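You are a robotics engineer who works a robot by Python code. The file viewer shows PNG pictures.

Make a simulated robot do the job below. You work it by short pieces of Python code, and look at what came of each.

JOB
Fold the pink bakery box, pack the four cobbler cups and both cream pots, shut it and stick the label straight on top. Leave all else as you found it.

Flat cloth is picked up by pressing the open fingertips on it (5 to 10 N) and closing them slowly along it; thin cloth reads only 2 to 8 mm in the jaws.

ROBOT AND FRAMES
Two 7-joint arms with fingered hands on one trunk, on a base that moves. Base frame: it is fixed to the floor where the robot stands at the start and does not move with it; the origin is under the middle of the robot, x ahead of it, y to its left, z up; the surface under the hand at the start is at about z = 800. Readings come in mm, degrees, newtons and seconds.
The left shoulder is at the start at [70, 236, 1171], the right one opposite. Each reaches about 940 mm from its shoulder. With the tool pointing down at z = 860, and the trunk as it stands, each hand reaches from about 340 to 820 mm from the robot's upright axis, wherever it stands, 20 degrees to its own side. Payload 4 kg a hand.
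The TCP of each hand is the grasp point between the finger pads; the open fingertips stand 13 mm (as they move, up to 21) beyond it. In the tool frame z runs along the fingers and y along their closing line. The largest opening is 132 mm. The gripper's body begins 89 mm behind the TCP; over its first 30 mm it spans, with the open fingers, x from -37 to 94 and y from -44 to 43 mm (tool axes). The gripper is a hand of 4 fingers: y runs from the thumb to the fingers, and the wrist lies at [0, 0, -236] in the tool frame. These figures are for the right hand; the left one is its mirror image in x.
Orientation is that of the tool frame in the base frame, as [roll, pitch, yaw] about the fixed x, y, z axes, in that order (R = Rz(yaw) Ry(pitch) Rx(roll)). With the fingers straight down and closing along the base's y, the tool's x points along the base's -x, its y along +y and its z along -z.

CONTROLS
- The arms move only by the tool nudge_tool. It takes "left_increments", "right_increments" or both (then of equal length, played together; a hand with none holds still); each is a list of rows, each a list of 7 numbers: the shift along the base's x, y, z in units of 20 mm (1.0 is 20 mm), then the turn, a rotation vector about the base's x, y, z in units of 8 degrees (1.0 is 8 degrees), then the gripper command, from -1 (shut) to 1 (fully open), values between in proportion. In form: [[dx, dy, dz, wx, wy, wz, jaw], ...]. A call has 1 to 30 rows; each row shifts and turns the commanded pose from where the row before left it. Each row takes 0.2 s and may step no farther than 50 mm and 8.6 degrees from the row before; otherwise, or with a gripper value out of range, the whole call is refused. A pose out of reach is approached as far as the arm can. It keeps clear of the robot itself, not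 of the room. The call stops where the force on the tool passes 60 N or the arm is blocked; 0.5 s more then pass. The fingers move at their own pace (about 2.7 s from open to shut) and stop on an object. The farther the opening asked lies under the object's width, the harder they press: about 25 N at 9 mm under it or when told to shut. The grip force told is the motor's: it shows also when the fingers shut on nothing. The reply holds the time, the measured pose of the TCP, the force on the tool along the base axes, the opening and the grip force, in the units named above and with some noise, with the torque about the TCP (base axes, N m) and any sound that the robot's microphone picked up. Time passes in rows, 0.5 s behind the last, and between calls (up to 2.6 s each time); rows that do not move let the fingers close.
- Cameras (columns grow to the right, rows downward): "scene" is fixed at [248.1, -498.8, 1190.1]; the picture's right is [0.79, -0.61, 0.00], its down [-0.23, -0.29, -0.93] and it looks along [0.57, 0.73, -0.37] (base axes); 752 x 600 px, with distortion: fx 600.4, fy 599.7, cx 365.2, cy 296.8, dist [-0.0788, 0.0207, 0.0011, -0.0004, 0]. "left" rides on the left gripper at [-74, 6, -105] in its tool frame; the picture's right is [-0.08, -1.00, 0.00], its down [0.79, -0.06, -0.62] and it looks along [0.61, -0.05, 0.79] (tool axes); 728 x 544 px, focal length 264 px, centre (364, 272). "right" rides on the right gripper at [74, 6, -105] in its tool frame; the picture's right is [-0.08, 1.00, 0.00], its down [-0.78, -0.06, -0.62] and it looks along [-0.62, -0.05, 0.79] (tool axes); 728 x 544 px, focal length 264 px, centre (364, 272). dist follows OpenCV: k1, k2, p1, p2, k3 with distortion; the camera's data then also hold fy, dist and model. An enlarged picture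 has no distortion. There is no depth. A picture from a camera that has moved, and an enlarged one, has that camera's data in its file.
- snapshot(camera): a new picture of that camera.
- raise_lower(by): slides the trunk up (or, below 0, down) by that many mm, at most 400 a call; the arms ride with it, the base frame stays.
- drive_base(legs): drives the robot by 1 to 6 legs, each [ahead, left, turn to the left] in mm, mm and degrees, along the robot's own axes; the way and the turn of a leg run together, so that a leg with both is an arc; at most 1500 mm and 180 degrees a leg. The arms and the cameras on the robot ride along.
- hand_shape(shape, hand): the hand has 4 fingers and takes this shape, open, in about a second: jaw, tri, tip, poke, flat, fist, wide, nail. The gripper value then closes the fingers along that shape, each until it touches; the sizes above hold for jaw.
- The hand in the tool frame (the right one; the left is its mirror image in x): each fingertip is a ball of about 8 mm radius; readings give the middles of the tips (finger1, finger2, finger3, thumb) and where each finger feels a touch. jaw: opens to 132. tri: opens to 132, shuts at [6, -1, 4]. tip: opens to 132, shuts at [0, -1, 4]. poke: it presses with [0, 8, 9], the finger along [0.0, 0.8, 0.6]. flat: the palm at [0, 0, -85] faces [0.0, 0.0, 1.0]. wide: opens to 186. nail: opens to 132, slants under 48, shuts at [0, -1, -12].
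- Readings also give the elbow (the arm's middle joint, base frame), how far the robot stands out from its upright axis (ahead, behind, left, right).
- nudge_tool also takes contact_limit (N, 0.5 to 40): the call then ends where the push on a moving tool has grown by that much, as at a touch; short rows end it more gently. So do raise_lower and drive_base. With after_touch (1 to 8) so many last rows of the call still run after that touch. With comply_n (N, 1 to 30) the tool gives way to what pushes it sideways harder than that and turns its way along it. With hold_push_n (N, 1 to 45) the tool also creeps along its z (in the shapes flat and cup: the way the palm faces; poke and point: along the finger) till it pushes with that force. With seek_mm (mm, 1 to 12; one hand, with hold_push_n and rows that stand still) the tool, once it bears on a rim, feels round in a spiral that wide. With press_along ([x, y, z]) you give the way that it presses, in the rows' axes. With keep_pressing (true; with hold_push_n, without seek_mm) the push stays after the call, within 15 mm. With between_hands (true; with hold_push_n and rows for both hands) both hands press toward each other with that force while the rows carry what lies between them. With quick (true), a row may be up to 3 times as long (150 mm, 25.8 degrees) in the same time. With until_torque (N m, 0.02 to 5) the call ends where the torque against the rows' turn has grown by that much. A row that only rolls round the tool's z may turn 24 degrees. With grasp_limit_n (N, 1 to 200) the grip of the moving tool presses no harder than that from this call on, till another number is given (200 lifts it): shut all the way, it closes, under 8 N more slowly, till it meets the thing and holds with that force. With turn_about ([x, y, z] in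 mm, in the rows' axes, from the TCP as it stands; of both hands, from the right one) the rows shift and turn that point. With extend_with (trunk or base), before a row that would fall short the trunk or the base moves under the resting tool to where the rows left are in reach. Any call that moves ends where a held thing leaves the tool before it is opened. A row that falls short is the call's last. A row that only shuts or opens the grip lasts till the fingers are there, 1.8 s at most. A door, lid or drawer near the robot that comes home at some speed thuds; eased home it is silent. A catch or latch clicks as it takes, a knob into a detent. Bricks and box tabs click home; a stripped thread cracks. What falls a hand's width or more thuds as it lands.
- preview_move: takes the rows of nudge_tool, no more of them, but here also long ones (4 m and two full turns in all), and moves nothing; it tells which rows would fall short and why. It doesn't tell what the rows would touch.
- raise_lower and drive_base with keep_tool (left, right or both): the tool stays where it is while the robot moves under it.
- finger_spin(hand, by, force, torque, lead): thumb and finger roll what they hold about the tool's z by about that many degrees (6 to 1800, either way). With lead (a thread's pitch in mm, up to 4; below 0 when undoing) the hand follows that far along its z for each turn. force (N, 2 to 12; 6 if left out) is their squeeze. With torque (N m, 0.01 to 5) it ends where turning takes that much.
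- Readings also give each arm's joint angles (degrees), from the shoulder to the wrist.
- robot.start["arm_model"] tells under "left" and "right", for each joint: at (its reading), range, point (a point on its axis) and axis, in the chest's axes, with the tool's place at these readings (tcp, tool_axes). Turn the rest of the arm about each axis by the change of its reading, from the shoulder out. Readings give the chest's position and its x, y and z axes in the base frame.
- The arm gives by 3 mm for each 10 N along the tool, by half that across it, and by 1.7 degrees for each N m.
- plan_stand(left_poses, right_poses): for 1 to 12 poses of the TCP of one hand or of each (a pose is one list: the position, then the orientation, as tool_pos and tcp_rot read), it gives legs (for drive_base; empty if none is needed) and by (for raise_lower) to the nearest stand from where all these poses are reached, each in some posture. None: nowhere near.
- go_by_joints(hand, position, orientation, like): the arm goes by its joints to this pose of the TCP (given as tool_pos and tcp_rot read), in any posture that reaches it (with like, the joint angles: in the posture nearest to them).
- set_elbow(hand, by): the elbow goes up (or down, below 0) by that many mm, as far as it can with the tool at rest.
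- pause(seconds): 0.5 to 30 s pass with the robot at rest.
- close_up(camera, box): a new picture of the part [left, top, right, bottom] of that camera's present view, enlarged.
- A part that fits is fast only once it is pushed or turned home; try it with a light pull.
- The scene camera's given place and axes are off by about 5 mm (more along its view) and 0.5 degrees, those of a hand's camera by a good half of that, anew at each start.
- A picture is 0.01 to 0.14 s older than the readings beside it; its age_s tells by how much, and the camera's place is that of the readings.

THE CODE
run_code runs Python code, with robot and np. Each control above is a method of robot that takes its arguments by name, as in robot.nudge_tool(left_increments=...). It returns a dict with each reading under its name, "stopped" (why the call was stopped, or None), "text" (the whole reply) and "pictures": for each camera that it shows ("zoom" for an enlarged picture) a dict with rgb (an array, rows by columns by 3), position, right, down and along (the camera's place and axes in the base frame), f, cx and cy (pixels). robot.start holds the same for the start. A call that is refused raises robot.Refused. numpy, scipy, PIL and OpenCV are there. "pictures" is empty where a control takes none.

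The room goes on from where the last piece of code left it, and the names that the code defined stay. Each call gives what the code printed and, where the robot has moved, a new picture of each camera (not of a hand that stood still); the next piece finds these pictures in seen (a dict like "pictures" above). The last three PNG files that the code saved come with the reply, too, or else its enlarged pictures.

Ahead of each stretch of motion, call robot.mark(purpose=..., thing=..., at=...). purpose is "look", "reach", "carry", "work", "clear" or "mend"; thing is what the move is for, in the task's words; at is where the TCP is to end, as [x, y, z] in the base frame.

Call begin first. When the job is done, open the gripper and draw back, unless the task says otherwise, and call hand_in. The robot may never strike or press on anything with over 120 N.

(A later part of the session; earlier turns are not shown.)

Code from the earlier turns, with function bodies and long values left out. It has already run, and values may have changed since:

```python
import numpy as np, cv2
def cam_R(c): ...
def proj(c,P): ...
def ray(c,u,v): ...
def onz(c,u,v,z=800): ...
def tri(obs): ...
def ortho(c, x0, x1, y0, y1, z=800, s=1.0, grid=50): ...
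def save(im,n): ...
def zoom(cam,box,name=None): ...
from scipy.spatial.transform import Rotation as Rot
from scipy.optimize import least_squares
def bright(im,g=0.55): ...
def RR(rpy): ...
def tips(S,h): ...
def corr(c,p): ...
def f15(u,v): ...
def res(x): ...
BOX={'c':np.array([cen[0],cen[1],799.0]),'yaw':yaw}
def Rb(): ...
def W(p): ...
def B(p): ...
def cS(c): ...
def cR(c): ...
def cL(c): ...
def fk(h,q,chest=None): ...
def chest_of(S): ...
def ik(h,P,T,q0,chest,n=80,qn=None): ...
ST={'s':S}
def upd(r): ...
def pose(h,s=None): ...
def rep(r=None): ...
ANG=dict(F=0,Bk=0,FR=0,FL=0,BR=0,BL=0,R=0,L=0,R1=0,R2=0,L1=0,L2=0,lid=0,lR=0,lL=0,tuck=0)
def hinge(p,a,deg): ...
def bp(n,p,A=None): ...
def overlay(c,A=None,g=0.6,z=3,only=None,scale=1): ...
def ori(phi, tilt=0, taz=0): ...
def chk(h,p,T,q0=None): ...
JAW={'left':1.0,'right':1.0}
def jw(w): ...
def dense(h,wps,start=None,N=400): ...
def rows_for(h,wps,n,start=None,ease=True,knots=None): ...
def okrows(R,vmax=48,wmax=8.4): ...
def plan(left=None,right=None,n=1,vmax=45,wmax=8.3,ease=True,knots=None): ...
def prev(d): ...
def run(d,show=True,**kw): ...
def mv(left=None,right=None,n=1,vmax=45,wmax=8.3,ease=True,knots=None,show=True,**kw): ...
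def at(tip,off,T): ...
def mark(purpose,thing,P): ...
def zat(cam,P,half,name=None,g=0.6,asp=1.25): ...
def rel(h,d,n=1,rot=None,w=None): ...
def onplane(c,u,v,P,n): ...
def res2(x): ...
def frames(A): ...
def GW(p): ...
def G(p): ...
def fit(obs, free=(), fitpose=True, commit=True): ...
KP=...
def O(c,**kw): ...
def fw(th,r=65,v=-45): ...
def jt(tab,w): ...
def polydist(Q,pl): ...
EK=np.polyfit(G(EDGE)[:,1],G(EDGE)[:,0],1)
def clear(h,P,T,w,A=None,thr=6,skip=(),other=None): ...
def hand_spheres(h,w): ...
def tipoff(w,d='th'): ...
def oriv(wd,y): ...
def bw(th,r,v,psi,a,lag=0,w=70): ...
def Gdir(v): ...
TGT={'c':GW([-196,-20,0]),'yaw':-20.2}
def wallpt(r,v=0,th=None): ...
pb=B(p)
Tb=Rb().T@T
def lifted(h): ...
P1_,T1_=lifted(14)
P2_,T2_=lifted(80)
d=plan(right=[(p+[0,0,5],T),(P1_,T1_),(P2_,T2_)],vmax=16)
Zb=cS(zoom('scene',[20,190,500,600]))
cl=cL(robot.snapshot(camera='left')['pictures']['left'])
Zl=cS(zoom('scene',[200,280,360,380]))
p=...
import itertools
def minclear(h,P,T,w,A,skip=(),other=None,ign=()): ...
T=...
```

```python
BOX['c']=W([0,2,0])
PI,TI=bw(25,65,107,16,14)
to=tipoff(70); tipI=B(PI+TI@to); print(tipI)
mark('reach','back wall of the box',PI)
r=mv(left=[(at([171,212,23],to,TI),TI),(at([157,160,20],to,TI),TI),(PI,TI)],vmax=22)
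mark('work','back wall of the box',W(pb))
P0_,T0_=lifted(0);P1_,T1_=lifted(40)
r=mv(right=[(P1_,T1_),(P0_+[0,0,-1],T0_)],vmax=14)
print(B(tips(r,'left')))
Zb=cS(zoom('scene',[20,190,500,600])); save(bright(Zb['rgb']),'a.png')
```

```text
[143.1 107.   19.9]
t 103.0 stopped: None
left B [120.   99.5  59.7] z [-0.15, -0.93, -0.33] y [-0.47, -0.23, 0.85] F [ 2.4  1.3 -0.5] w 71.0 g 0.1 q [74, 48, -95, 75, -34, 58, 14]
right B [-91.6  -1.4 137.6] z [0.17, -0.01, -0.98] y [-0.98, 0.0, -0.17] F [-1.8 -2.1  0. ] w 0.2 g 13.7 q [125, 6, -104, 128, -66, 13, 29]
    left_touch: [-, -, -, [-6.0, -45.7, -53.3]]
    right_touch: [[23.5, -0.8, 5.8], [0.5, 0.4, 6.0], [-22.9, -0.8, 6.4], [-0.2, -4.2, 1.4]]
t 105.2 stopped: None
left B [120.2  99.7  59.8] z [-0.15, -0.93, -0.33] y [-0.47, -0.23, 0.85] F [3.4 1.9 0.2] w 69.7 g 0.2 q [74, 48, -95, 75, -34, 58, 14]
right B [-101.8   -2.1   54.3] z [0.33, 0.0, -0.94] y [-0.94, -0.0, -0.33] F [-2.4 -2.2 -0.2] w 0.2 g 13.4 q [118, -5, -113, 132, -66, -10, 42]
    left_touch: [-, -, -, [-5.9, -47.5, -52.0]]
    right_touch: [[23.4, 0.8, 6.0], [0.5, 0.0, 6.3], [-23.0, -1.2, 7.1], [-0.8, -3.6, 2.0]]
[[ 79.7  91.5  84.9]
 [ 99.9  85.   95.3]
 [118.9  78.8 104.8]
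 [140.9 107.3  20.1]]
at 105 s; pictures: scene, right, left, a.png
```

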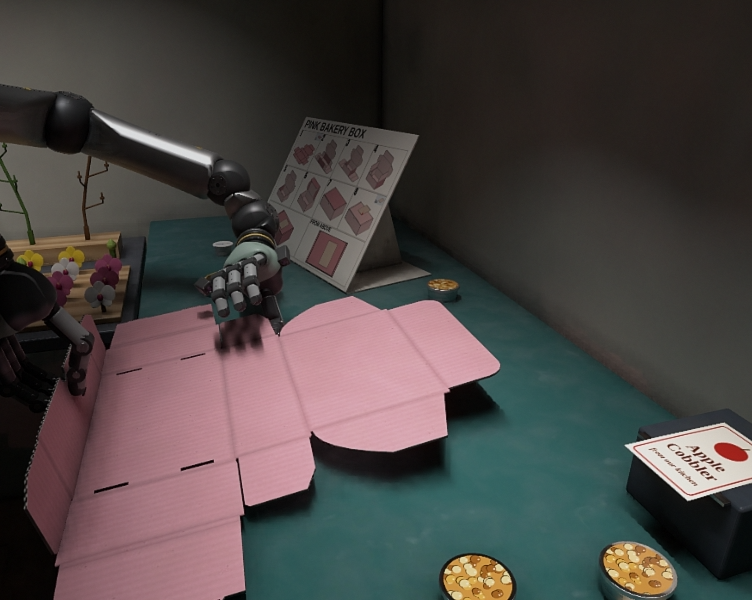

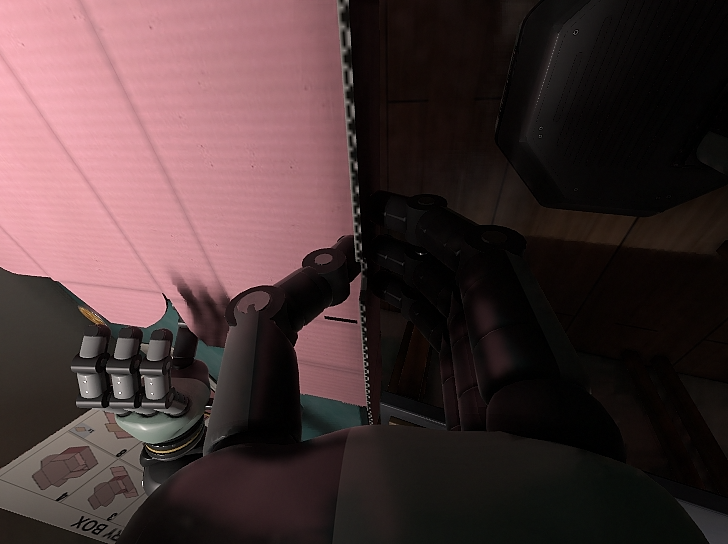

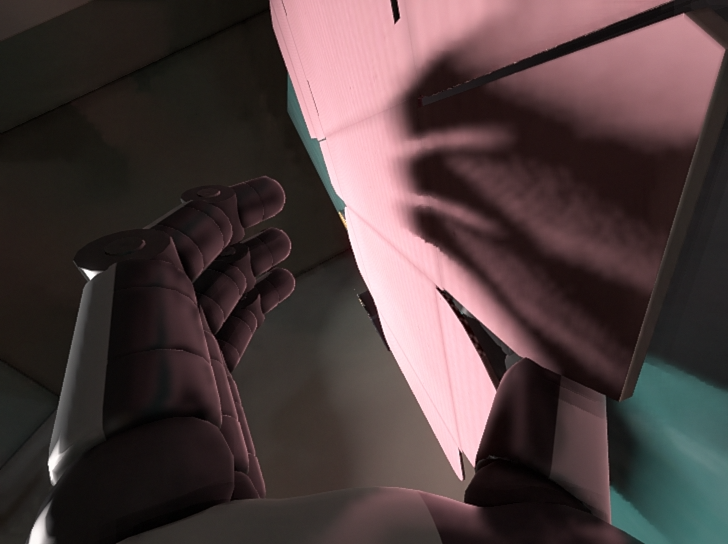

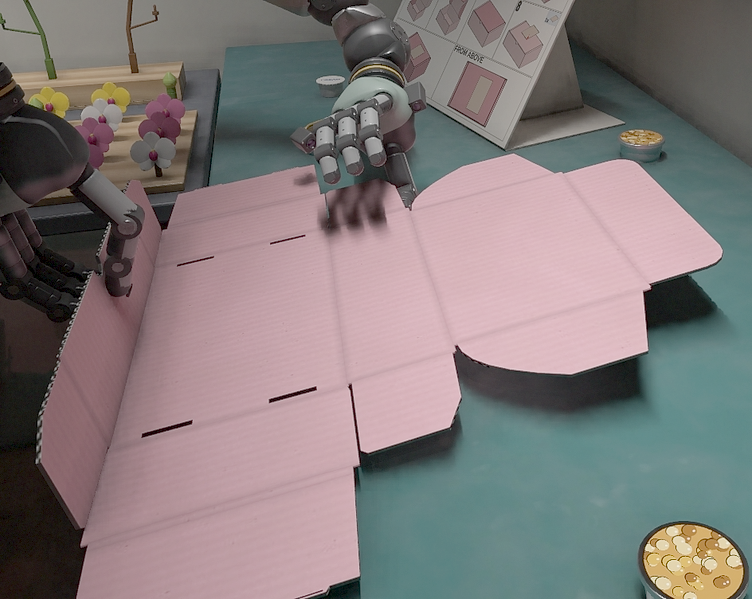

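```python
def fit6(obs,free=()):
    x0=np.r_[0,0,0,0,0,0,[ANG[n] for n in free]].astype(float)
    def un(x):
        A=dict(ANG)
        for i,n in enumerate(free):A[n]=x[6+i]
        return A,Rot.from_euler('xyz',x[3:6],degrees=True).as_matrix()
    def f(x):
        A,R=un(x);fr=frames(A);r=[]
        for c,n,p,u,v in obs:
            P=W(x[:3]+R@(fr[n][:3,:3]@np.array(p,float)+fr[n][:3,3]))
            r+=list((proj(c,P)[0]-[u,v])*((P-c['position'])@c['along'])/c['f'])
        return np.r_[r,(x-x0)*1e-2]
    s=least_squares(f,x0,loss='soft_l1');print(s.x[:6],dict(zip(free,s.x[6:].round(1))),np.linalg.norm(s.fun[:2*len(obs)].reshape(-1,2),axis=1))
    A,R=un(s.x);return s.x,A,R
cl=cL(seen['left'])
x6,A6,R6=fit6(O(Zb,baseBR=(351,384),eBR1=(452,428),lidhR=(457,346),lf2R=(648,351),lidFR=(650,287),lidFL=(564,171),lf2L=(515,153),lidhL=(410,209),outRF=(80,542),outRB=(359,464),inRB=(360,581),inLF=(178,192))+O(cl,baseBL=(422,103),lidhL=(440,289),eBL1=(622,397),baseBR=(323,139),lidhR=(346,207)),free=['Bk','lid','BL'])
for n in('lidhL','baseBL','eBL1','eBL2','baseBR'): print(n,x6[:3]+R6@bp(KP[n][0],KP[n][1],A6))
p,T=pose('left');print('touch',B(p+T@np.array([-5.9,-47.5,-52])),'pip',B(p+T@np.array([0,-61,-46])))
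```

```text
[-7.3 -4.4 10.1  0.9 -6.4 -1.8] {'Bk': np.float64(3.0), 'lid': np.float64(-0.4), 'BL': np.float64(-0.2)} [0.7 1.4 1.3 0.4 0.1 3.  1.2 0.8 0.2 0.8 1.9 1.5 3.7 1.6 1.2 7.3 3.3]
lidhL [151.1 103.9  36.4]
baseBL [ 75.5 114.2  24. ]
eBL1 [134.9 184.4  34.3]
eBL2 [146.7 158.6  36.1]
baseBR [  68.2 -128.2   20.2]
touch [144.9 160.8  34.2] pip [155.5 156.7  23.1]
at 105 s; pictures: none, as the robot has not moved
```

```python
PI,TI=bw(25,66,104,24,14)
mark('work','back wall of the box',PI)
r=mv(left=[(PI,TI)],n=3)
TRH=ori(180,15,180);PRH=at([-16,35,24],tipoff(100),TRH)
p,T=pose('right')
print(clear('right',at([-16,35,11],tipoff(100),TRH),TRH,100,skip=('base',),thr=15))
mark('reach','base of the box',PRH-[0,0,12])
Rw=[(p+Rb()@[2,3,2],T,100),(p+Rb()@[10,15,-8],TRH,100),(PRH,TRH,100)]
r=mv(right=Rw,n=12,knots=[4,3,4],grasp_limit_n=200,show=False)
r=run({'right_increments':rel('right',[0,0,-14],5)+rel('right',[0,0,0],4)},hold_push_n=25,press_along=[0,0,-1],keep_pressing=True)
print(B(tips(r,'left')),B(tips(r,'right')))
Zb=cS(zoom('scene',[20,190,500,600])); save(bright(Zb['rgb']),'a.png')
```

```text
t 106.3 stopped: None
left B [123.3  97.2  58.2] z [-0.25, -0.89, -0.38] y [-0.5, -0.22, 0.84] F [ 1.2  0.9 -0.6] w 69.0 g 0.0 q [81, 42, -104, 68, -38, 64, 9]
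right B [-100.8   -0.1   54.9] z [0.34, 0.01, -0.94] y [-0.94, 0.0, -0.34] F [-0.8 -1.4 -0.1] w 0.2 g 13.9 q [118, -5, -113, 132, -66, -10, 42]
    left_touch: [-, -, -, [3.1, -39.2, -23.6]]
    right_touch: [[22.5, 0.6, 5.4], [0.0, -0.8, 5.6], [-22.7, -1.5, 4.8], [0.2, -3.7, 2.3]]
{'F': [(7.4, np.str_('f1prox')), (7.4, np.str_('f2prox')), (7.4, np.str_('f3prox'))], 'table': [(2.7, np.str_('thtip')), (7.5, np.str_('thdist'))]}
t 113.9 stopped: None
left B [121.9  96.8  58.8] z [-0.25, -0.89, -0.38] y [-0.5, -0.22, 0.84] F [ 1.3  0.4 -5.7] w 69.9 g 0.2 q [81, 41, -104, 68, -38, 65, 9]
right B [-74.9  35.1  -4.7] z [0.32, 0.0, -0.95] y [-0.95, 0.01, -0.32] F [-7.8 -2.5 27.3] w 100.9 g 0.1 q [109, -10, -119, 119, -63, -14, 34]
    left_touch: [-, -, -, [1.1, -39.5, -16.9]]
    right_touch: [-, -, -, [0.7, -63.5, 10.9]]
[[ 80.6  92.   83.5]
 [ 99.9  82.7  93.5]
 [118.   74.  102.7]
 [144.  103.9  19.8]] [[-127.2   12.5  -28.9]
 [-126.7   35.5  -29.4]
 [-127.2   58.5  -28.2]
 [ -15.7   34.5   12.2]]
at 114 s; pictures: scene, right, left, a.png
```

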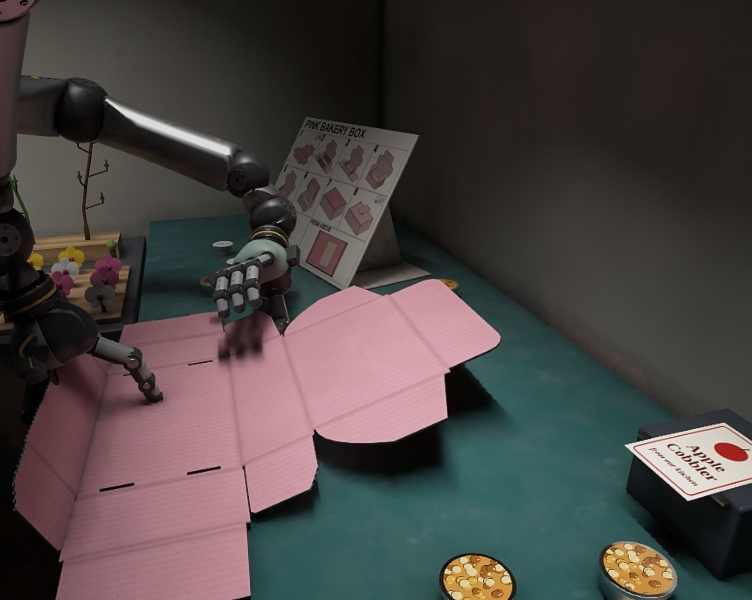

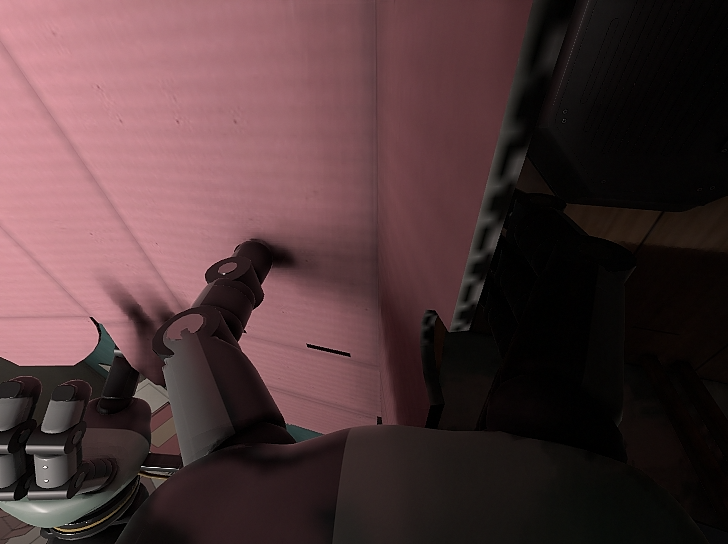

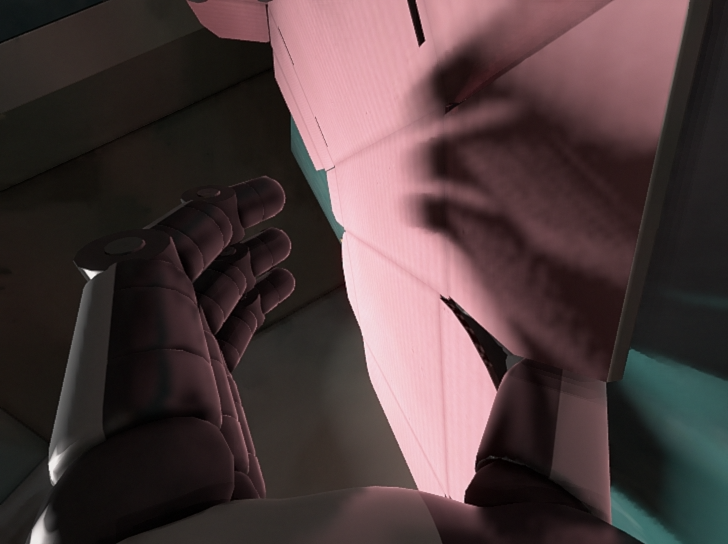

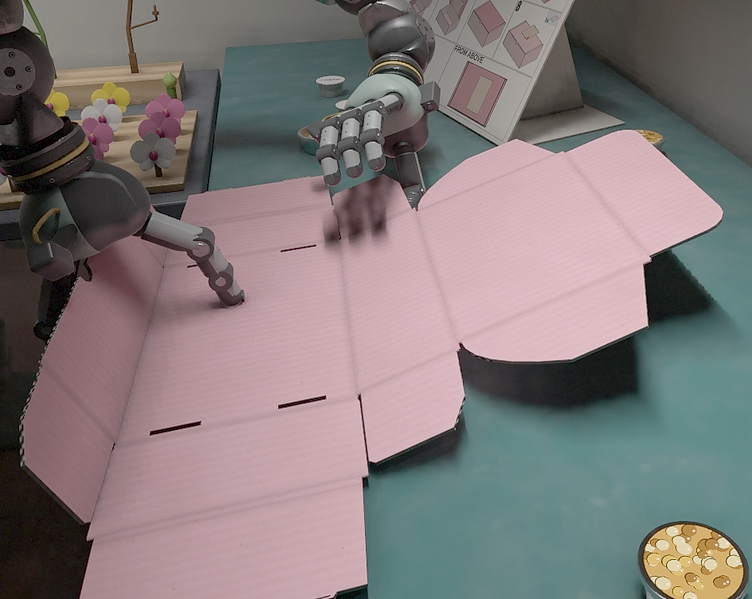

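```python
cl=cL(seen['left'])
KP.update(s1a=('base',(-58.2,-113.2,3)),s1b=('base',(-25.7,-113.5,3)),s2a=('base',(25,-113.5,3)),s2b=('base',(57.9,-113.5,3)),s4a=('base',(25,118.6,3)),s4b=('base',(57.6,118.4,3)),s3a=('base',(-58.2,118.6,3)),s3b=('base',(-25.7,118.6,3)))
ANG['Bk']=15
x6,A6,R6=fit6(O(Zb,baseBR=(360,395),eBR1=(458,425),lidhR=(459,344),lf2R=(648,325),lidFR=(648,261),lidFL=(567,152),lf2L=(516,139),lidhL=(417,209),outRF=(84,540),outRB=(368,475),inRB=(367,585),inLF=(188,196),s1a=(149,432),s2b=(326,396),s4a=(280,249),s4b=(315,245),eFR1=(24,464))+O(cl,baseBL=(447,107),lidhL=(442,296),baseBR=(328,169),lidhR=(344,231),eBL1=(610,380)),free=['Bk','lid','BL','F','R','L'])
for n in('lidhL','baseBL','eBL1','eBL2','baseBR','baseFR'): print(n,x6[:3]+R6@bp(KP[n][0],KP[n][1],A6))
p,T=pose('left');print('touch',B(p+T@np.array([1.1,-39.5,-16.9])))
print(ST['s']['left_torque'],ST['s']['right_torque'])
```

```text
[-1.3 -6.2  4.7 -0.2 -3.5 -2.4] {'Bk': np.float64(14.9), 'lid': np.float64(-0.9), 'BL': np.float64(7.3), 'F': np.float64(69.1), 'R': np.float64(-0.1), 'L': np.float64(0.5)} [1.2 2.7 1.2 0.5 2.1 4.9 1.1 1.7 1.1 0.9 0.6 1.  1.1 1.6 1.1 1.3 0.7 3.5 2.6 8.3 1.6 2.9]
lidhL [155.7 100.9  36.4]
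baseBL [ 83.4 111.7  12.1]
eBL1 [138.  180.9  39.1]
eBL2 [150.1 155.1  40.1]
baseBR [  73.3 -130.7   12.8]
baseFR [ -86.3 -124.1    3.2]
touch [146.6 120.1  32.4]
[-0.05, 0.18, 0.05] [-0.66, -1.73, -0.18]
at 114 s; pictures: none, as the robot has not moved
```

```python
r=run({'right_increments':rel('right',[0,0,0],8)},hold_push_n=38,press_along=[0,0,-1],keep_pressing=True)
print(B(tips(r,'left'))[3],B(tips(r,'right'))[3])
Zb=cS(zoom('scene',[20,190,500,600])); save(bright(Zb['rgb']),'a.png')
```

```text
t 116.0 stopped: None
left B [121.3  96.8  59.1] z [-0.25, -0.89, -0.38] y [-0.5, -0.22, 0.84] F [-0.5  0.9 -6.5] w 69.5 g 0.1 q [81, 41, -104, 68, -38, 65, 9]
right B [-72.3  33.4  -8. ] z [0.34, 0.0, -0.94] y [-0.94, 0.01, -0.34] F [-7.7 -2.9 38.5] w 100.2 g 0.2 q [108, -11, -120, 118, -63, -16, 35]
    left_touch: [-, -, -, [0.4, -39.9, -17.1]]
    right_touch: [-, -, -, [1.3, -61.5, 10.2]]
[142.  103.1  20.6] [-13.7  32.9  10.2]
at 116 s; pictures: scene, right, a.png
```

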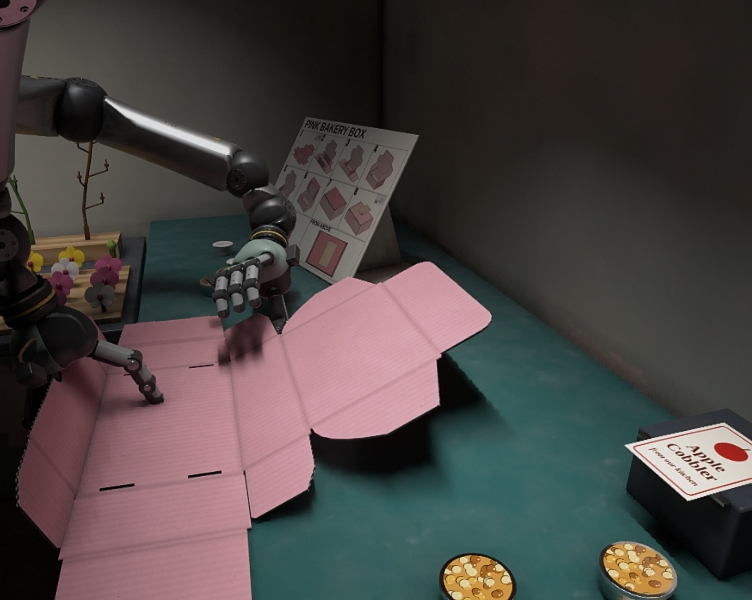

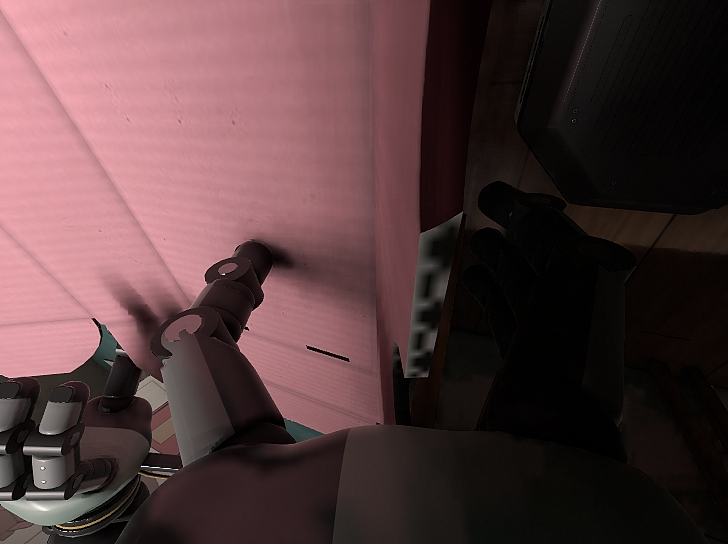

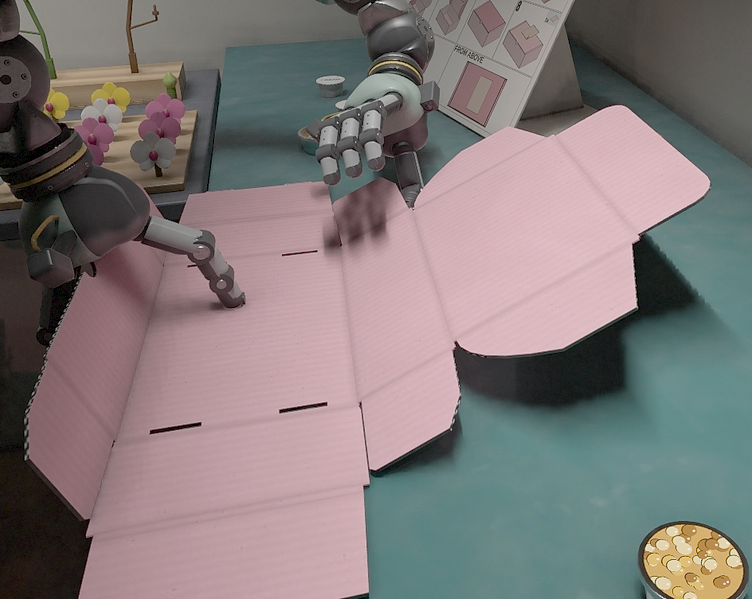

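```python
ANG['Bk']=26
fit(O(Zb,baseBR=(360,403),eBR1=(455,426),lidhR=(455,343),lf2R=(636,306),lidFR=(638,236),lidFL=(555,135),lf2L=(511,127),lidhL=(414,208),outRF=(86,535),outRB=(370,483),inRB=(369,595),inLF=(188,193),inLB=(329,183),s1a=(149,430),s2b=(327,403),s4a=(282,254),s4b=(317,250),eFR1=(28,457)),free=['Bk','lid','F'])
print(B(tips(ST['s'],'left'))[3])
pr,Tr=pose('right')
KEY=[(34,66,108,22,8,0),(48,65,107,21,3,0),(62,64,107,21,-2,3),(76,63,107,21,-6,6),(90,63,107,21,-10,9)]
KEY2=[(105,63,108,20,-16,12),(120,63,109,20,-16,22),(136,63,110,21,-16,36)]
q=ST['s']['left_joint angles']
for k_ in KEY+KEY2:
    P,T=bw(*k_);A=dict(ANG,Bk=k_[0]);q=chk('left',B(P),T,q)
    print('   ',k_[0],{a:[(d_,str(n_)) for d_,n_ in v] for a,v in clear('left',P,T,70,A,other=('right',pr,Tr,100)).items()},'| R',{a:v[0][0] for a,v in clear('right',pr,Tr,100,A,skip=('base',)).items()})
d=plan(left=[bw(*k_) for k_ in KEY],n=12);prev(d)
```

```text
centre(table frame) [-196.1  -21.5] yaw -22.8 {'Bk': 25.5, 'lid': -0.5, 'F': 67.1} res [0.5 3.9 0.7 1.8 2.1 2.4 2.8 2.  0.8 0.2 0.1 4.5 1.9 1.6 1.5 1.  1.5 2. ]
[137.2 113.   20.6]
left [114. 106.  67.] q [ 78  39 -99  62 -48  69  -8] err 0.0 0.0 margin 36 elbow [-116.  411.  307.]
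    34 {'Bk': [(0.2, 'thtip'), (1.2, 'thdist'), (3.2, 'thmid')], 'lid': [(5.1, 'thdist'), (5.8, 'thtip')], 'BL': [(1.4, 'thdist'), (1.6, 'thmid')], 'lL': [(4.5, 'thdist'), (4.5, 'thmid'), (4.8, 'thprox')]} | R {'F': -0.4, 'table': 0.5}
left [ 98. 109.  74.] q [ 74  44 -92  69 -49  64 -20] err 0.0 0.0 margin 35 elbow [-138.  436.  296.]
    48 {'Bk': [(0.2, 'thtip'), (1.6, 'thdist'), (4.2, 'thmid')], 'lid': [(6.0, 'thdist')], 'BL': [(2.6, 'thdist'), (3.3, 'thmid')]} | R {'F': -0.4, 'table': 0.5}
left [ 81. 111.  78.] q [ 72  48 -89  75 -49  61 -30] err 0.0 0.0 margin 35 elbow [-153.  452.  294.]
    62 {'Bk': [(0.2, 'thtip'), (2.0, 'thdist'), (5.7, 'thmid')], 'BL': [(3.6, 'thdist'), (5.0, 'thmid')]} | R {'F': -0.4, 'table': 0.5}
left [ 64. 114.  78.] q [ 70  51 -86  81 -49  57 -38] err 0.0 0.0 margin 35 elbow [-170.  467.  292.]
    76 {'Bk': [(0.2, 'thtip'), (2.4, 'thdist')], 'BL': [(4.5, 'thdist')]} | R {'F': -0.4, 'table': 0.5}
left [ 47. 116.  75.] q [ 68  54 -83  86 -49  53 -47] err 0.0 0.0 margin 35 elbow [-187.  480.  290.]
    90 {'Bk': [(0.2, 'thtip'), (2.7, 'thdist')], 'BL': [(5.2, 'thdist')]} | R {'F': -0.4, 'table': 0.5}
left [ 30. 120.  68.] q [ 67  57 -83  90 -49  50 -58] err 0.0 0.0 margin 35 elbow [-197.  488.  293.]
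    105 {'Bk': [(0.2, 'thtip'), (3.1, 'thdist')], 'BL': [(5.6, 'thdist')]} | R {'F': -0.4, 'table': 0.5}
left [ 13. 118.  59.] q [ 58  62 -75 100 -45  40 -58] err 0.0 0.0 margin 39 elbow [-235.  509.  280.]
    120 {'Bk': [(0.2, 'thtip'), (3.0, 'thdist')], 'BL': [(4.9, 'thdist'), (5.5, 'thtip')]} | R {'F': -0.4, 'table': 0.5}
left [ -3. 114.  47.] q [ 47  67 -67 109 -37  30 -57] err 0.0 0.0 margin 35 elbow [-275.  524.  272.]
    136 {'base': [(5.8, 'f1tip')], 'Bk': [(0.2, 'thtip'), (2.9, 'thdist')], 'BL': [(4.2, 'thdist'), (4.7, 'thtip')], 'lL': [(1.3, 'f3prox'), (3.8, 'palm')], 'L': [(5.9, 'f1tip')], 'L2': [(3.7, 'cam')]} | R {'F': -0.4, 'tuck': -21.8, 'table': 0.5}
12 rows: every row is in reach
left fingertips at the last pose, as now bent (base frame): [[478.0, 224.0, 861.0], [477.0, 215.0, 882.0], [477.0, 205.0, 903.0], [552.0, 174.0, 865.0]]
at 116 s; pictures: scene
```

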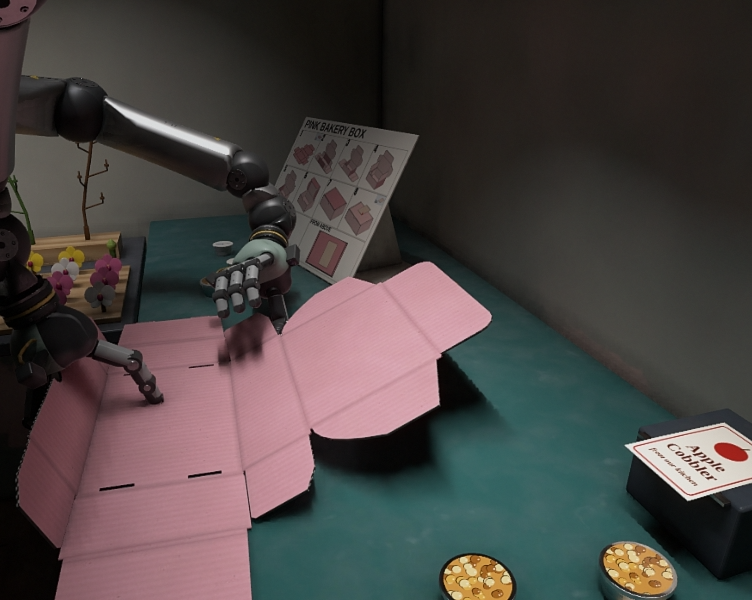

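```python
mark('work','back wall of the box',bw(*KEY2[-1])[0])
r=run(d)
print(B(tips(r,'left'))[3])
Zb=cS(zoom('scene',[20,100,500,600])); save(bright(Zb['rgb']),'a.png')
```

```text
t 118.9 stopped: None
left B [ 48.9 114.7  79.3] z [-0.17, -0.92, -0.35] y [-0.98, 0.11, 0.19] F [ 3.1  0.4 -0.9] w 68.4 g 0.0 q [85, 56, -111, 91, -22, 56, -32]
right B [-71.9  34.5  -7.8] z [0.34, 0.02, -0.94] y [-0.94, -0.04, -0.35] F [-3.9 -3.4 37.9] w 99.6 g 0.1 q [108, -11, -120, 118, -64, -16, 35]
    left_touch: [-, -, -, [-0.6, -36.2, 3.4]]
    right_touch: [-, -, -, [1.0, -60.2, 10.4]]
[ 90.8 106.7  70.3]
at 119 s; pictures: scene, left, a.png
```

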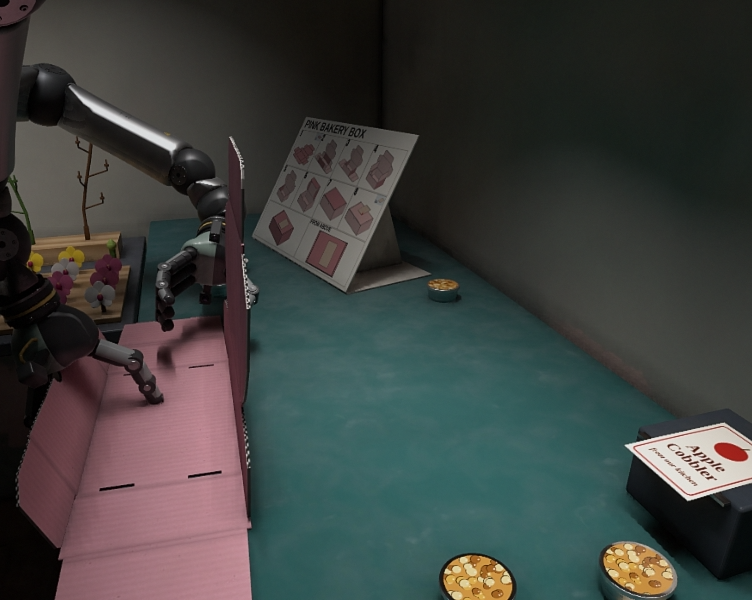

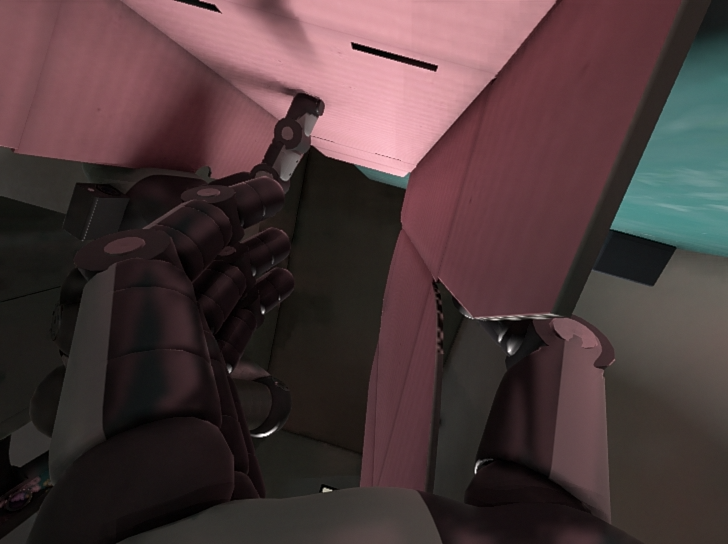

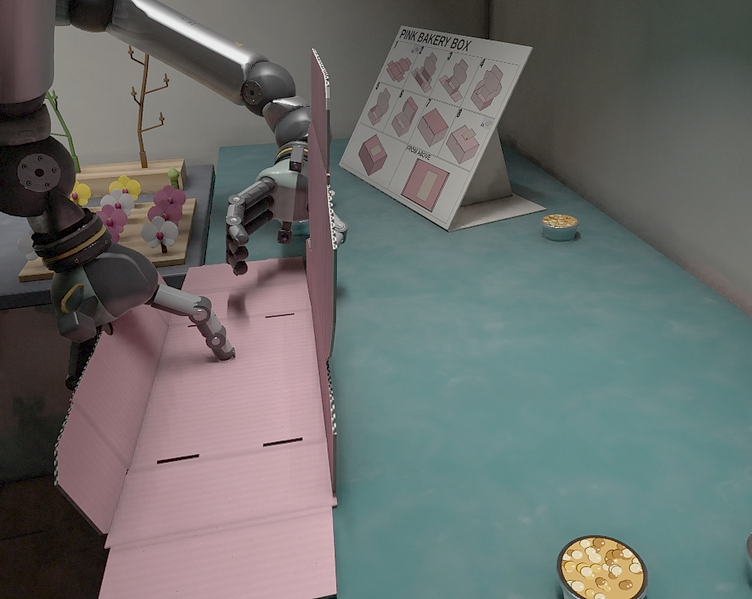

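```python
d=plan(left=[bw(*k_) for k_ in KEY2],n=8);prev(d)
r=run(d)
print(B(tips(r,'left'))[3])
for i in range(3):
    r=upd(robot.pause(seconds=1.0));print(Rb().T@np.array(r['left_wrist_force']),Rb().T@np.array(r['right_wrist_force']))
Zb=cS(zoom('scene',[0,150,440,600])); save(bright(Zb['rgb']),'a.png')
```

```text
8 rows: every row is in reach
left fingertips at the last pose, as now bent (base frame): [[436.0, 239.0, 814.0], [428.0, 231.0, 834.0], [421.0, 223.0, 854.0], [508.0, 198.0, 849.0]]
t 121.0 stopped: None
left B [ -2.6 114.1  47.8] z [0.06, -0.9, -0.44] y [-0.98, 0.02, -0.17] F [3.9 0.6 3. ] w 71.5 g 0.0 q [84, 68, -115, 111, -14, 32, -48]
right B [-74.2  33.1  -9.1] z [0.34, 0.02, -0.94] y [-0.94, -0.04, -0.34] F [-5.4 -3.  38.7] w 100.1 g 0.0 q [108, -11, -120, 118, -63, -16, 35]
    left_touch: [-, -, -, [-2.7, -39.5, 5.3]]
    right_touch: [-, -, -, [0.8, -59.6, 9.4]]
[ 41.8 108.9  53.8]
[ 3.9 -1.2  1.6] [-5.2 -2.1 38.6]
[ 5.2 -0.6  2.3] [-6.  -2.3 39.3]
[ 5.  -0.4  1.8] [-4.8 -1.9 37.9]
at 124 s; pictures: scene, left, a.png
```

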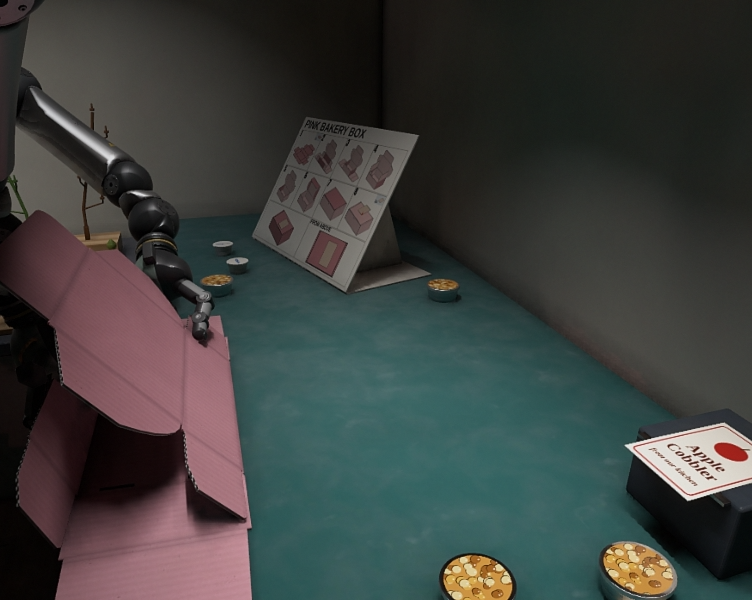

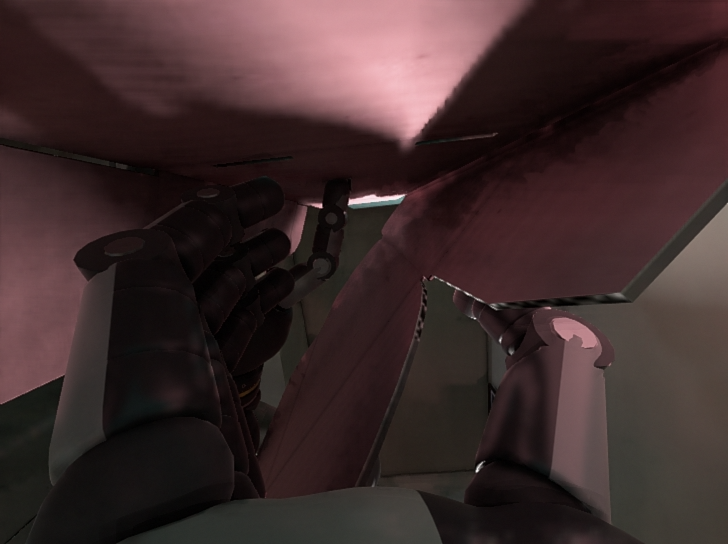

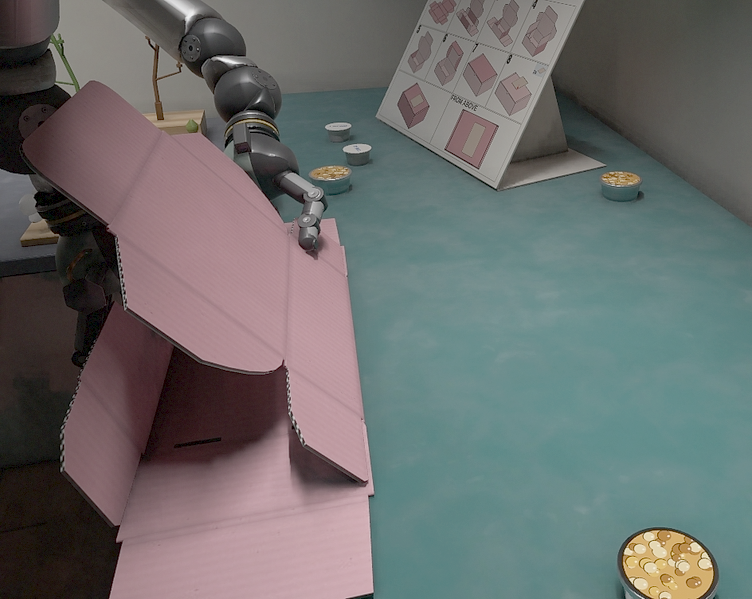

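```python
mark('work','back wall of the box',bw(60,63,108,21,-2,3)[0])
back=[(120,63,109,20,-16,22),(105,63,108,20,-16,12),(90,63,108,21,-10,9),(76,63,108,21,-6,6),(58,63,108,21,-2,3)]
r=mv(left=[bw(*k_) for k_ in back],n=10)
print(B(tips(r,'left'))[3])
Zb=cS(zoom('scene',[0,130,460,600])); save(bright(Zb['rgb']),'a.png')
```

```text
t 127.0 stopped: None
left B [ 86.5 116.   71.8] z [-0.22, -0.93, -0.29] y [-0.81, 0.01, 0.58] F [ 0.6 -0.7  1.2] w 69.4 g 0.0 q [80, 47, -106, 75, -28, 68, -12]
right B [-74.   33.2  -9.1] z [0.34, 0.02, -0.94] y [-0.94, -0.04, -0.34] F [-5.  -2.6 38.2] w 100.1 g 0.2 q [108, -11, -120, 118, -63, -16, 35]
    right_touch: [-, -, -, [0.8, -59.4, 10.2]]
[120.6 111.6  44.8]
at 127 s; pictures: scene, left, a.png
```

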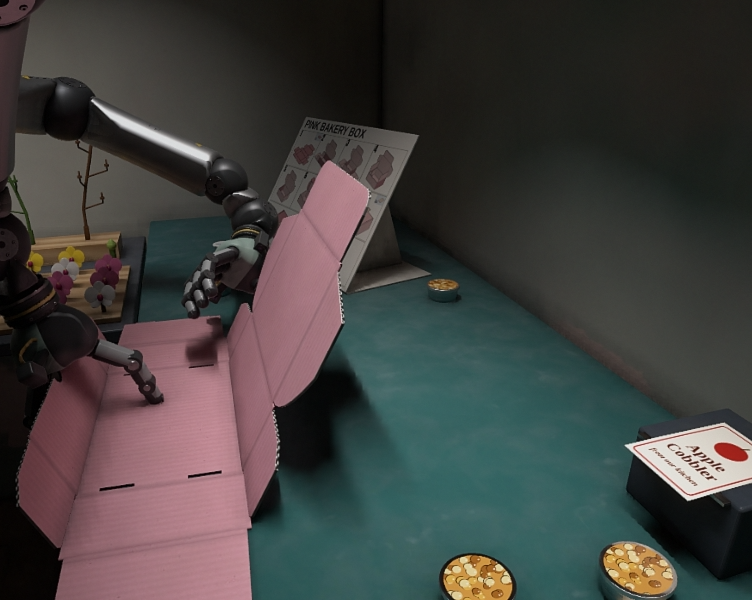

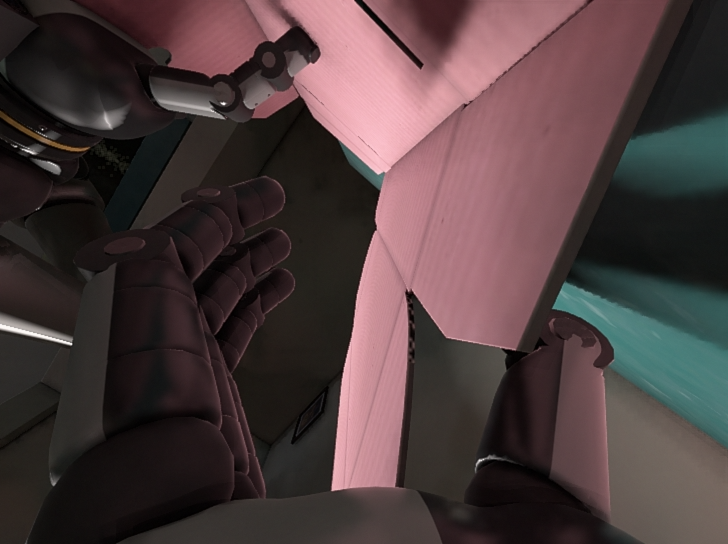

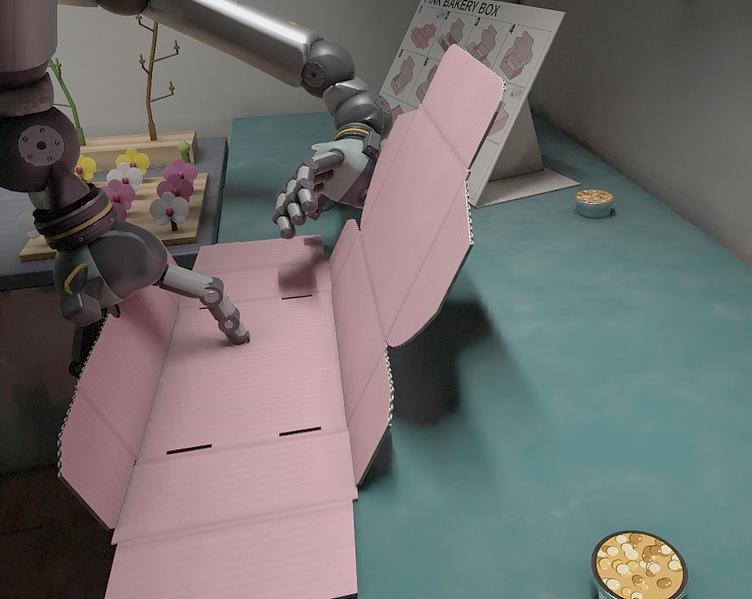

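```python
ANG['Bk']=63
obs=O(Zb,outRF=(112,541),outRB=(358,497),inRB=(357,596),inLF=(202,246),inLB=(322,236),s1a=(166,450),s2b=(321,426),s4a=(281,297),s4b=(312,294),eFR1=(62,477),lidhR=(388,345),lf2R=(470,243),lidFR=(467,170),lidFL=(423,107),eBR1=(389,425),eBR0=(357,485),eBL1=(346,221),eFR0=(112,530))
for HZ in(1.5,3,4.5):
    fit(obs,free=['Bk','lid','F'],commit=False)
HZ=3
fit(obs,free=['Bk','lid','F'])
e=B([onz(Zb,218,243,800),onz(Zb,232,119,800)]);print(e,G(W(e)))
def edge_u(v):
    E=B(GW([[np.polyval(EK,t),t,0] for t in(-300,300)]));return np.interp(v,E[:,1],E[:,0])
print([(v,round(edge_u(v),1)) for v in(-280,-250,-200,0,200,250,280)])
save(overlay(Zb),'a.png')
```

```text
centre(table frame) [-196.8  -20.9] yaw -22.7 {'Bk': 62.3, 'lid': 0.8, 'F': 67.8} res [0.8 0.3 1.4 0.8 2.2 1.  0.4 1.1 0.6 0.1 1.4 2.9 4.1 3.  0.7 1.2 3.3 1.1]
centre(table frame) [-196.8  -21.6] yaw -22.7 {'Bk': 63.1, 'lid': -0.0, 'F': 69.6} res [1.3 0.4 0.8 1.  1.9 0.9 0.  1.3 0.8 1.1 1.8 1.8 2.9 3.3 0.2 2.4 3.7 2.8]
centre(table frame) [-196.9  -22.1] yaw -22.8 {'Bk': 64.0, 'lid': -0.8, 'F': 71.6} res [1.8 0.8 0.5 1.2 1.7 1.  0.4 1.5 0.9 2.2 2.5 0.8 1.9 4.  1.  3.6 4.4 4.7]
centre(table frame) [-196.8  -21.6] yaw -22.7 {'Bk': 63.1, 'lid': -0.0, 'F': 69.6} res [1.3 0.4 0.8 1.  1.9 0.9 0.  1.3 0.8 1.1 1.8 1.8 2.9 3.3 0.2 2.4 3.7 2.8]
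[[-55.4 296.8   0. ]
 [-82.1 948.6   0. ]] [[-249.9  275.7    0. ]
 [-271.5  927.7    0. ]]
[(-280, np.float64(-36.7)), (-250, np.float64(-37.9)), (-200, np.float64(-40.0)), (0, np.float64(-48.4)), (200, np.float64(-56.8)), (250, np.float64(-58.9)), (280, np.float64(-60.2))]
at 127 s; pictures: a.png
```

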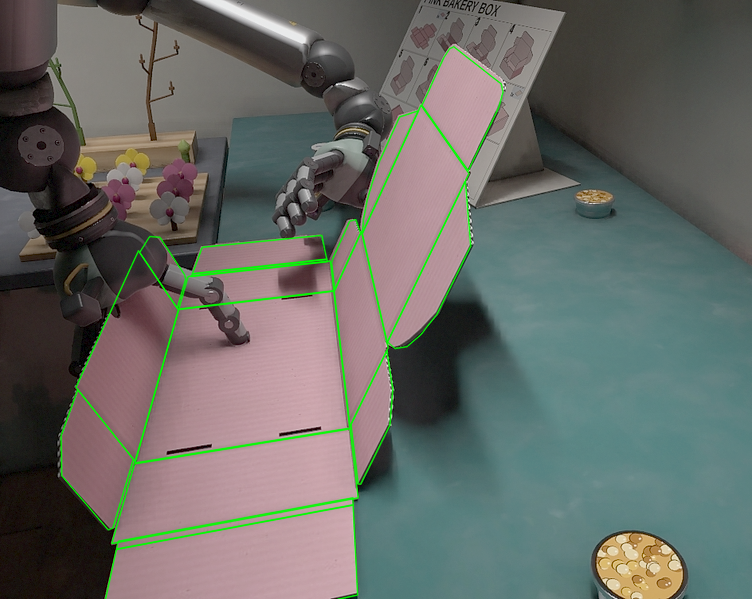

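```python
HZ=2
def fmt(c): return {a:[(d_,str(n_)) for d_,n_ in v] for a,v in c.items()}
def check(d,wps,A=None,skip=(),thr=5,every=1):
    n=len(next(iter(d.values())));cur={}
    ps={h:(rows_for(h,wps[h],n,knots=wps.get('knots'))[1] if h in wps else [pose(h)]*n) for h in('left','right')}
    w={h:ST['s'][h+'_gripper_width'] for h in ps}
    for i in range(n):
        for h in ps:
            if h+'_increments' in d: w[h]+=np.clip((d[h+'_increments'][i][6]+1)*66-w[h],-9.5,9.5)
        o={}
        for h,h2 in(('left','right'),('right','left')):
            if h in wps:
                c=clear(h,*ps[h][i],w[h],A,thr=thr,skip=skip,other=(h2,*ps[h2][i],w[h2]))
                if c:o[h]={a:(v[0][0],str(v[0][1])) for a,v in c.items()}
        if o: print(i,o)
TR9=ori(90);PR9=W([2,-105,26])
pr,Tr=pose('right');pl,Tl=pose('left')
Rw=[(pr+Rb()@[-4,0,45],Tr,100),(W([-80,-5,112]),ori(165,8,180),110),(W([-25,-80,105]),ori(115),132),(PR9,TR9,132)]
Lw=[(pl+Rb()@[0,0,0.5],Tl),(pl+Rb()@[-8,0,2],Tl),(pl+Rb()@[-19,0,3],Tl),(pl+Rb()@[-19.5,0,3],Tl)]
kn=[2.5,2.5,6,3.5]
d=plan(left=Lw,right=Rw,knots=kn);prev(d);check(d,dict(right=Rw,knots=kn))
```

```text
17 rows: every row is in reach
left fingertips at the last pose, as now bent (base frame): [[489.0, 213.0, 882.0], [497.0, 200.0, 899.0], [506.0, 188.0, 917.0], [562.0, 173.0, 848.0]]
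right fingertips at the last pose, as now bent (base frame): [[385.0, 75.0, 810.0], [407.0, 66.0, 810.0], [428.0, 57.0, 810.0], [362.0, -42.0, 802.0]]
0 {'right': {'base': (1.3, 'thtip'), 'F': (2.3, 'palm'), 'table': (4.3, 'thtip')}}
at 127 s; pictures: scene
```

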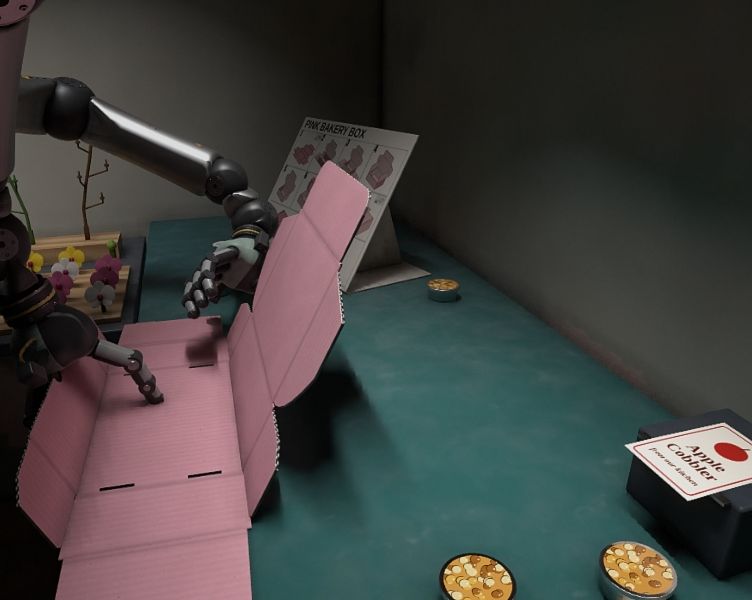

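```python
import re,json
def cmdpose(h,verbose=False):
    s=ST['s'];p,T=pose(h);F=np.array(s[h+'_wrist_force']);tq=np.array(s[h+'_torque'])
    t=robot.preview_move(**{h+'_increments':[[0,0,0,0,0,0,JAW[h]]]})['text']
    X=np.array(json.loads(re.search(r'base frame\): (\[\[.*?\]\])',t).group(1)));L_=np.array(s[h+'_fingertips'])
    T0=Rot.from_rotvec(-np.radians(1.7*tq)*(np.linalg.norm(tq)>0.15)).as_matrix()@T
    def f(x): return np.r_[((p+x[:3])+L_@(Rot.from_rotvec(np.radians(x[3:])).as_matrix()@T0).T-X).ravel()/0.4,x[3:]/0.35]
    x=least_squares(f,np.zeros(6)).x
    if verbose: print(h,'cmd-meas',Rb().T@x[:3],'rot extra',x[3:],'rot model',-1.7*tq)
    return p+x[:3],Rot.from_rotvec(np.radians(x[3:])).as_matrix()@T0
START={}
_dense=dense
def dense(h,wps,start=None,N=400): return _dense(h,wps,start or START.get(h))
_plan=plan
def plan(left=None,right=None,n=1,vmax=45,wmax=8.3,ease=True,knots=None):
    for h,w in(('left',left),('right',right)):
        if w: START[h]=cmdpose(h)
    return _plan(left,right,n,vmax,wmax,ease,knots)
cmdpose('right',True);cmdpose('left',True)
d=plan(left=Lw,right=Rw,knots=kn);prev(d)
```

```text
right cmd-meas [ -1.9   0.3 -14.7] rot extra [-0.1  0.7  0.3] rot model [1.4 3.7 0.3]
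left cmd-meas [-0.5 -1.   0.4] rot extra [ 0.1  0.2 -0. ] rot model [-0.  -0.1  0.1]
17 rows: every row is in reach
left fingertips at the last pose, as now bent (base frame): [[490.0, 214.0, 881.0], [498.0, 201.0, 899.0], [506.0, 188.0, 916.0], [563.0, 173.0, 848.0]]
right fingertips at the last pose, as now bent (base frame): [[388.0, 74.0, 820.0], [409.0, 65.0, 820.0], [430.0, 56.0, 820.0], [363.0, -43.0, 821.0]]
at 127 s; pictures: scene
```

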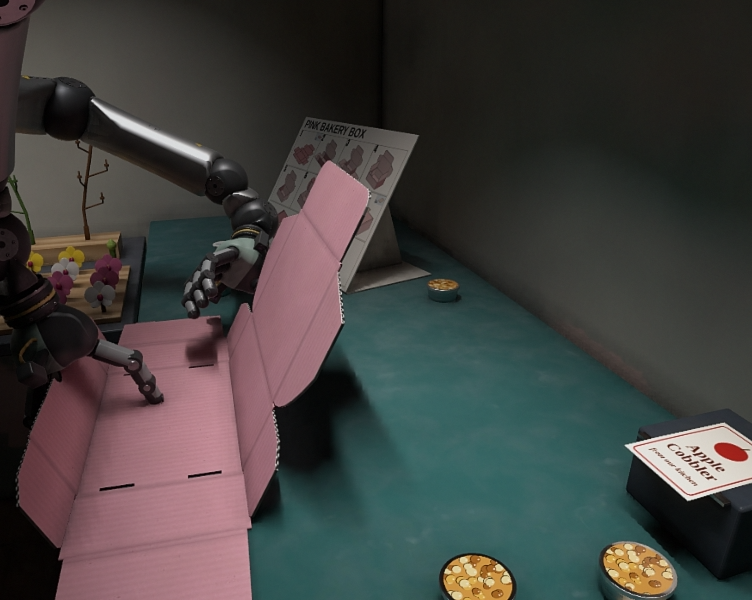

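```python
mark('reach','base of the box',PR9)
r=run(d)
Zb=cS(zoom('scene',[0,130,460,600])); save(bright(Zb['rgb']),'a.png')
```

```text
t 131.4 stopped: None
left B [ 68.9 116.9  74.9] z [-0.23, -0.93, -0.29] y [-0.81, 0.01, 0.59] F [-0.2  0.1  0.3] w 69.6 g 0.1 q [80, 51, -105, 81, -28, 65, -12]
right B [   1.4 -104.7   26.6] z [-0.0, 0.01, -1.0] y [0.0, 1.0, 0.01] F [0.4 0.2 0.1] w 130.8 g 0.1 q [104, 24, -114, 112, -68, 6, 87]
at 131 s; pictures: scene, right, left, a.png
```

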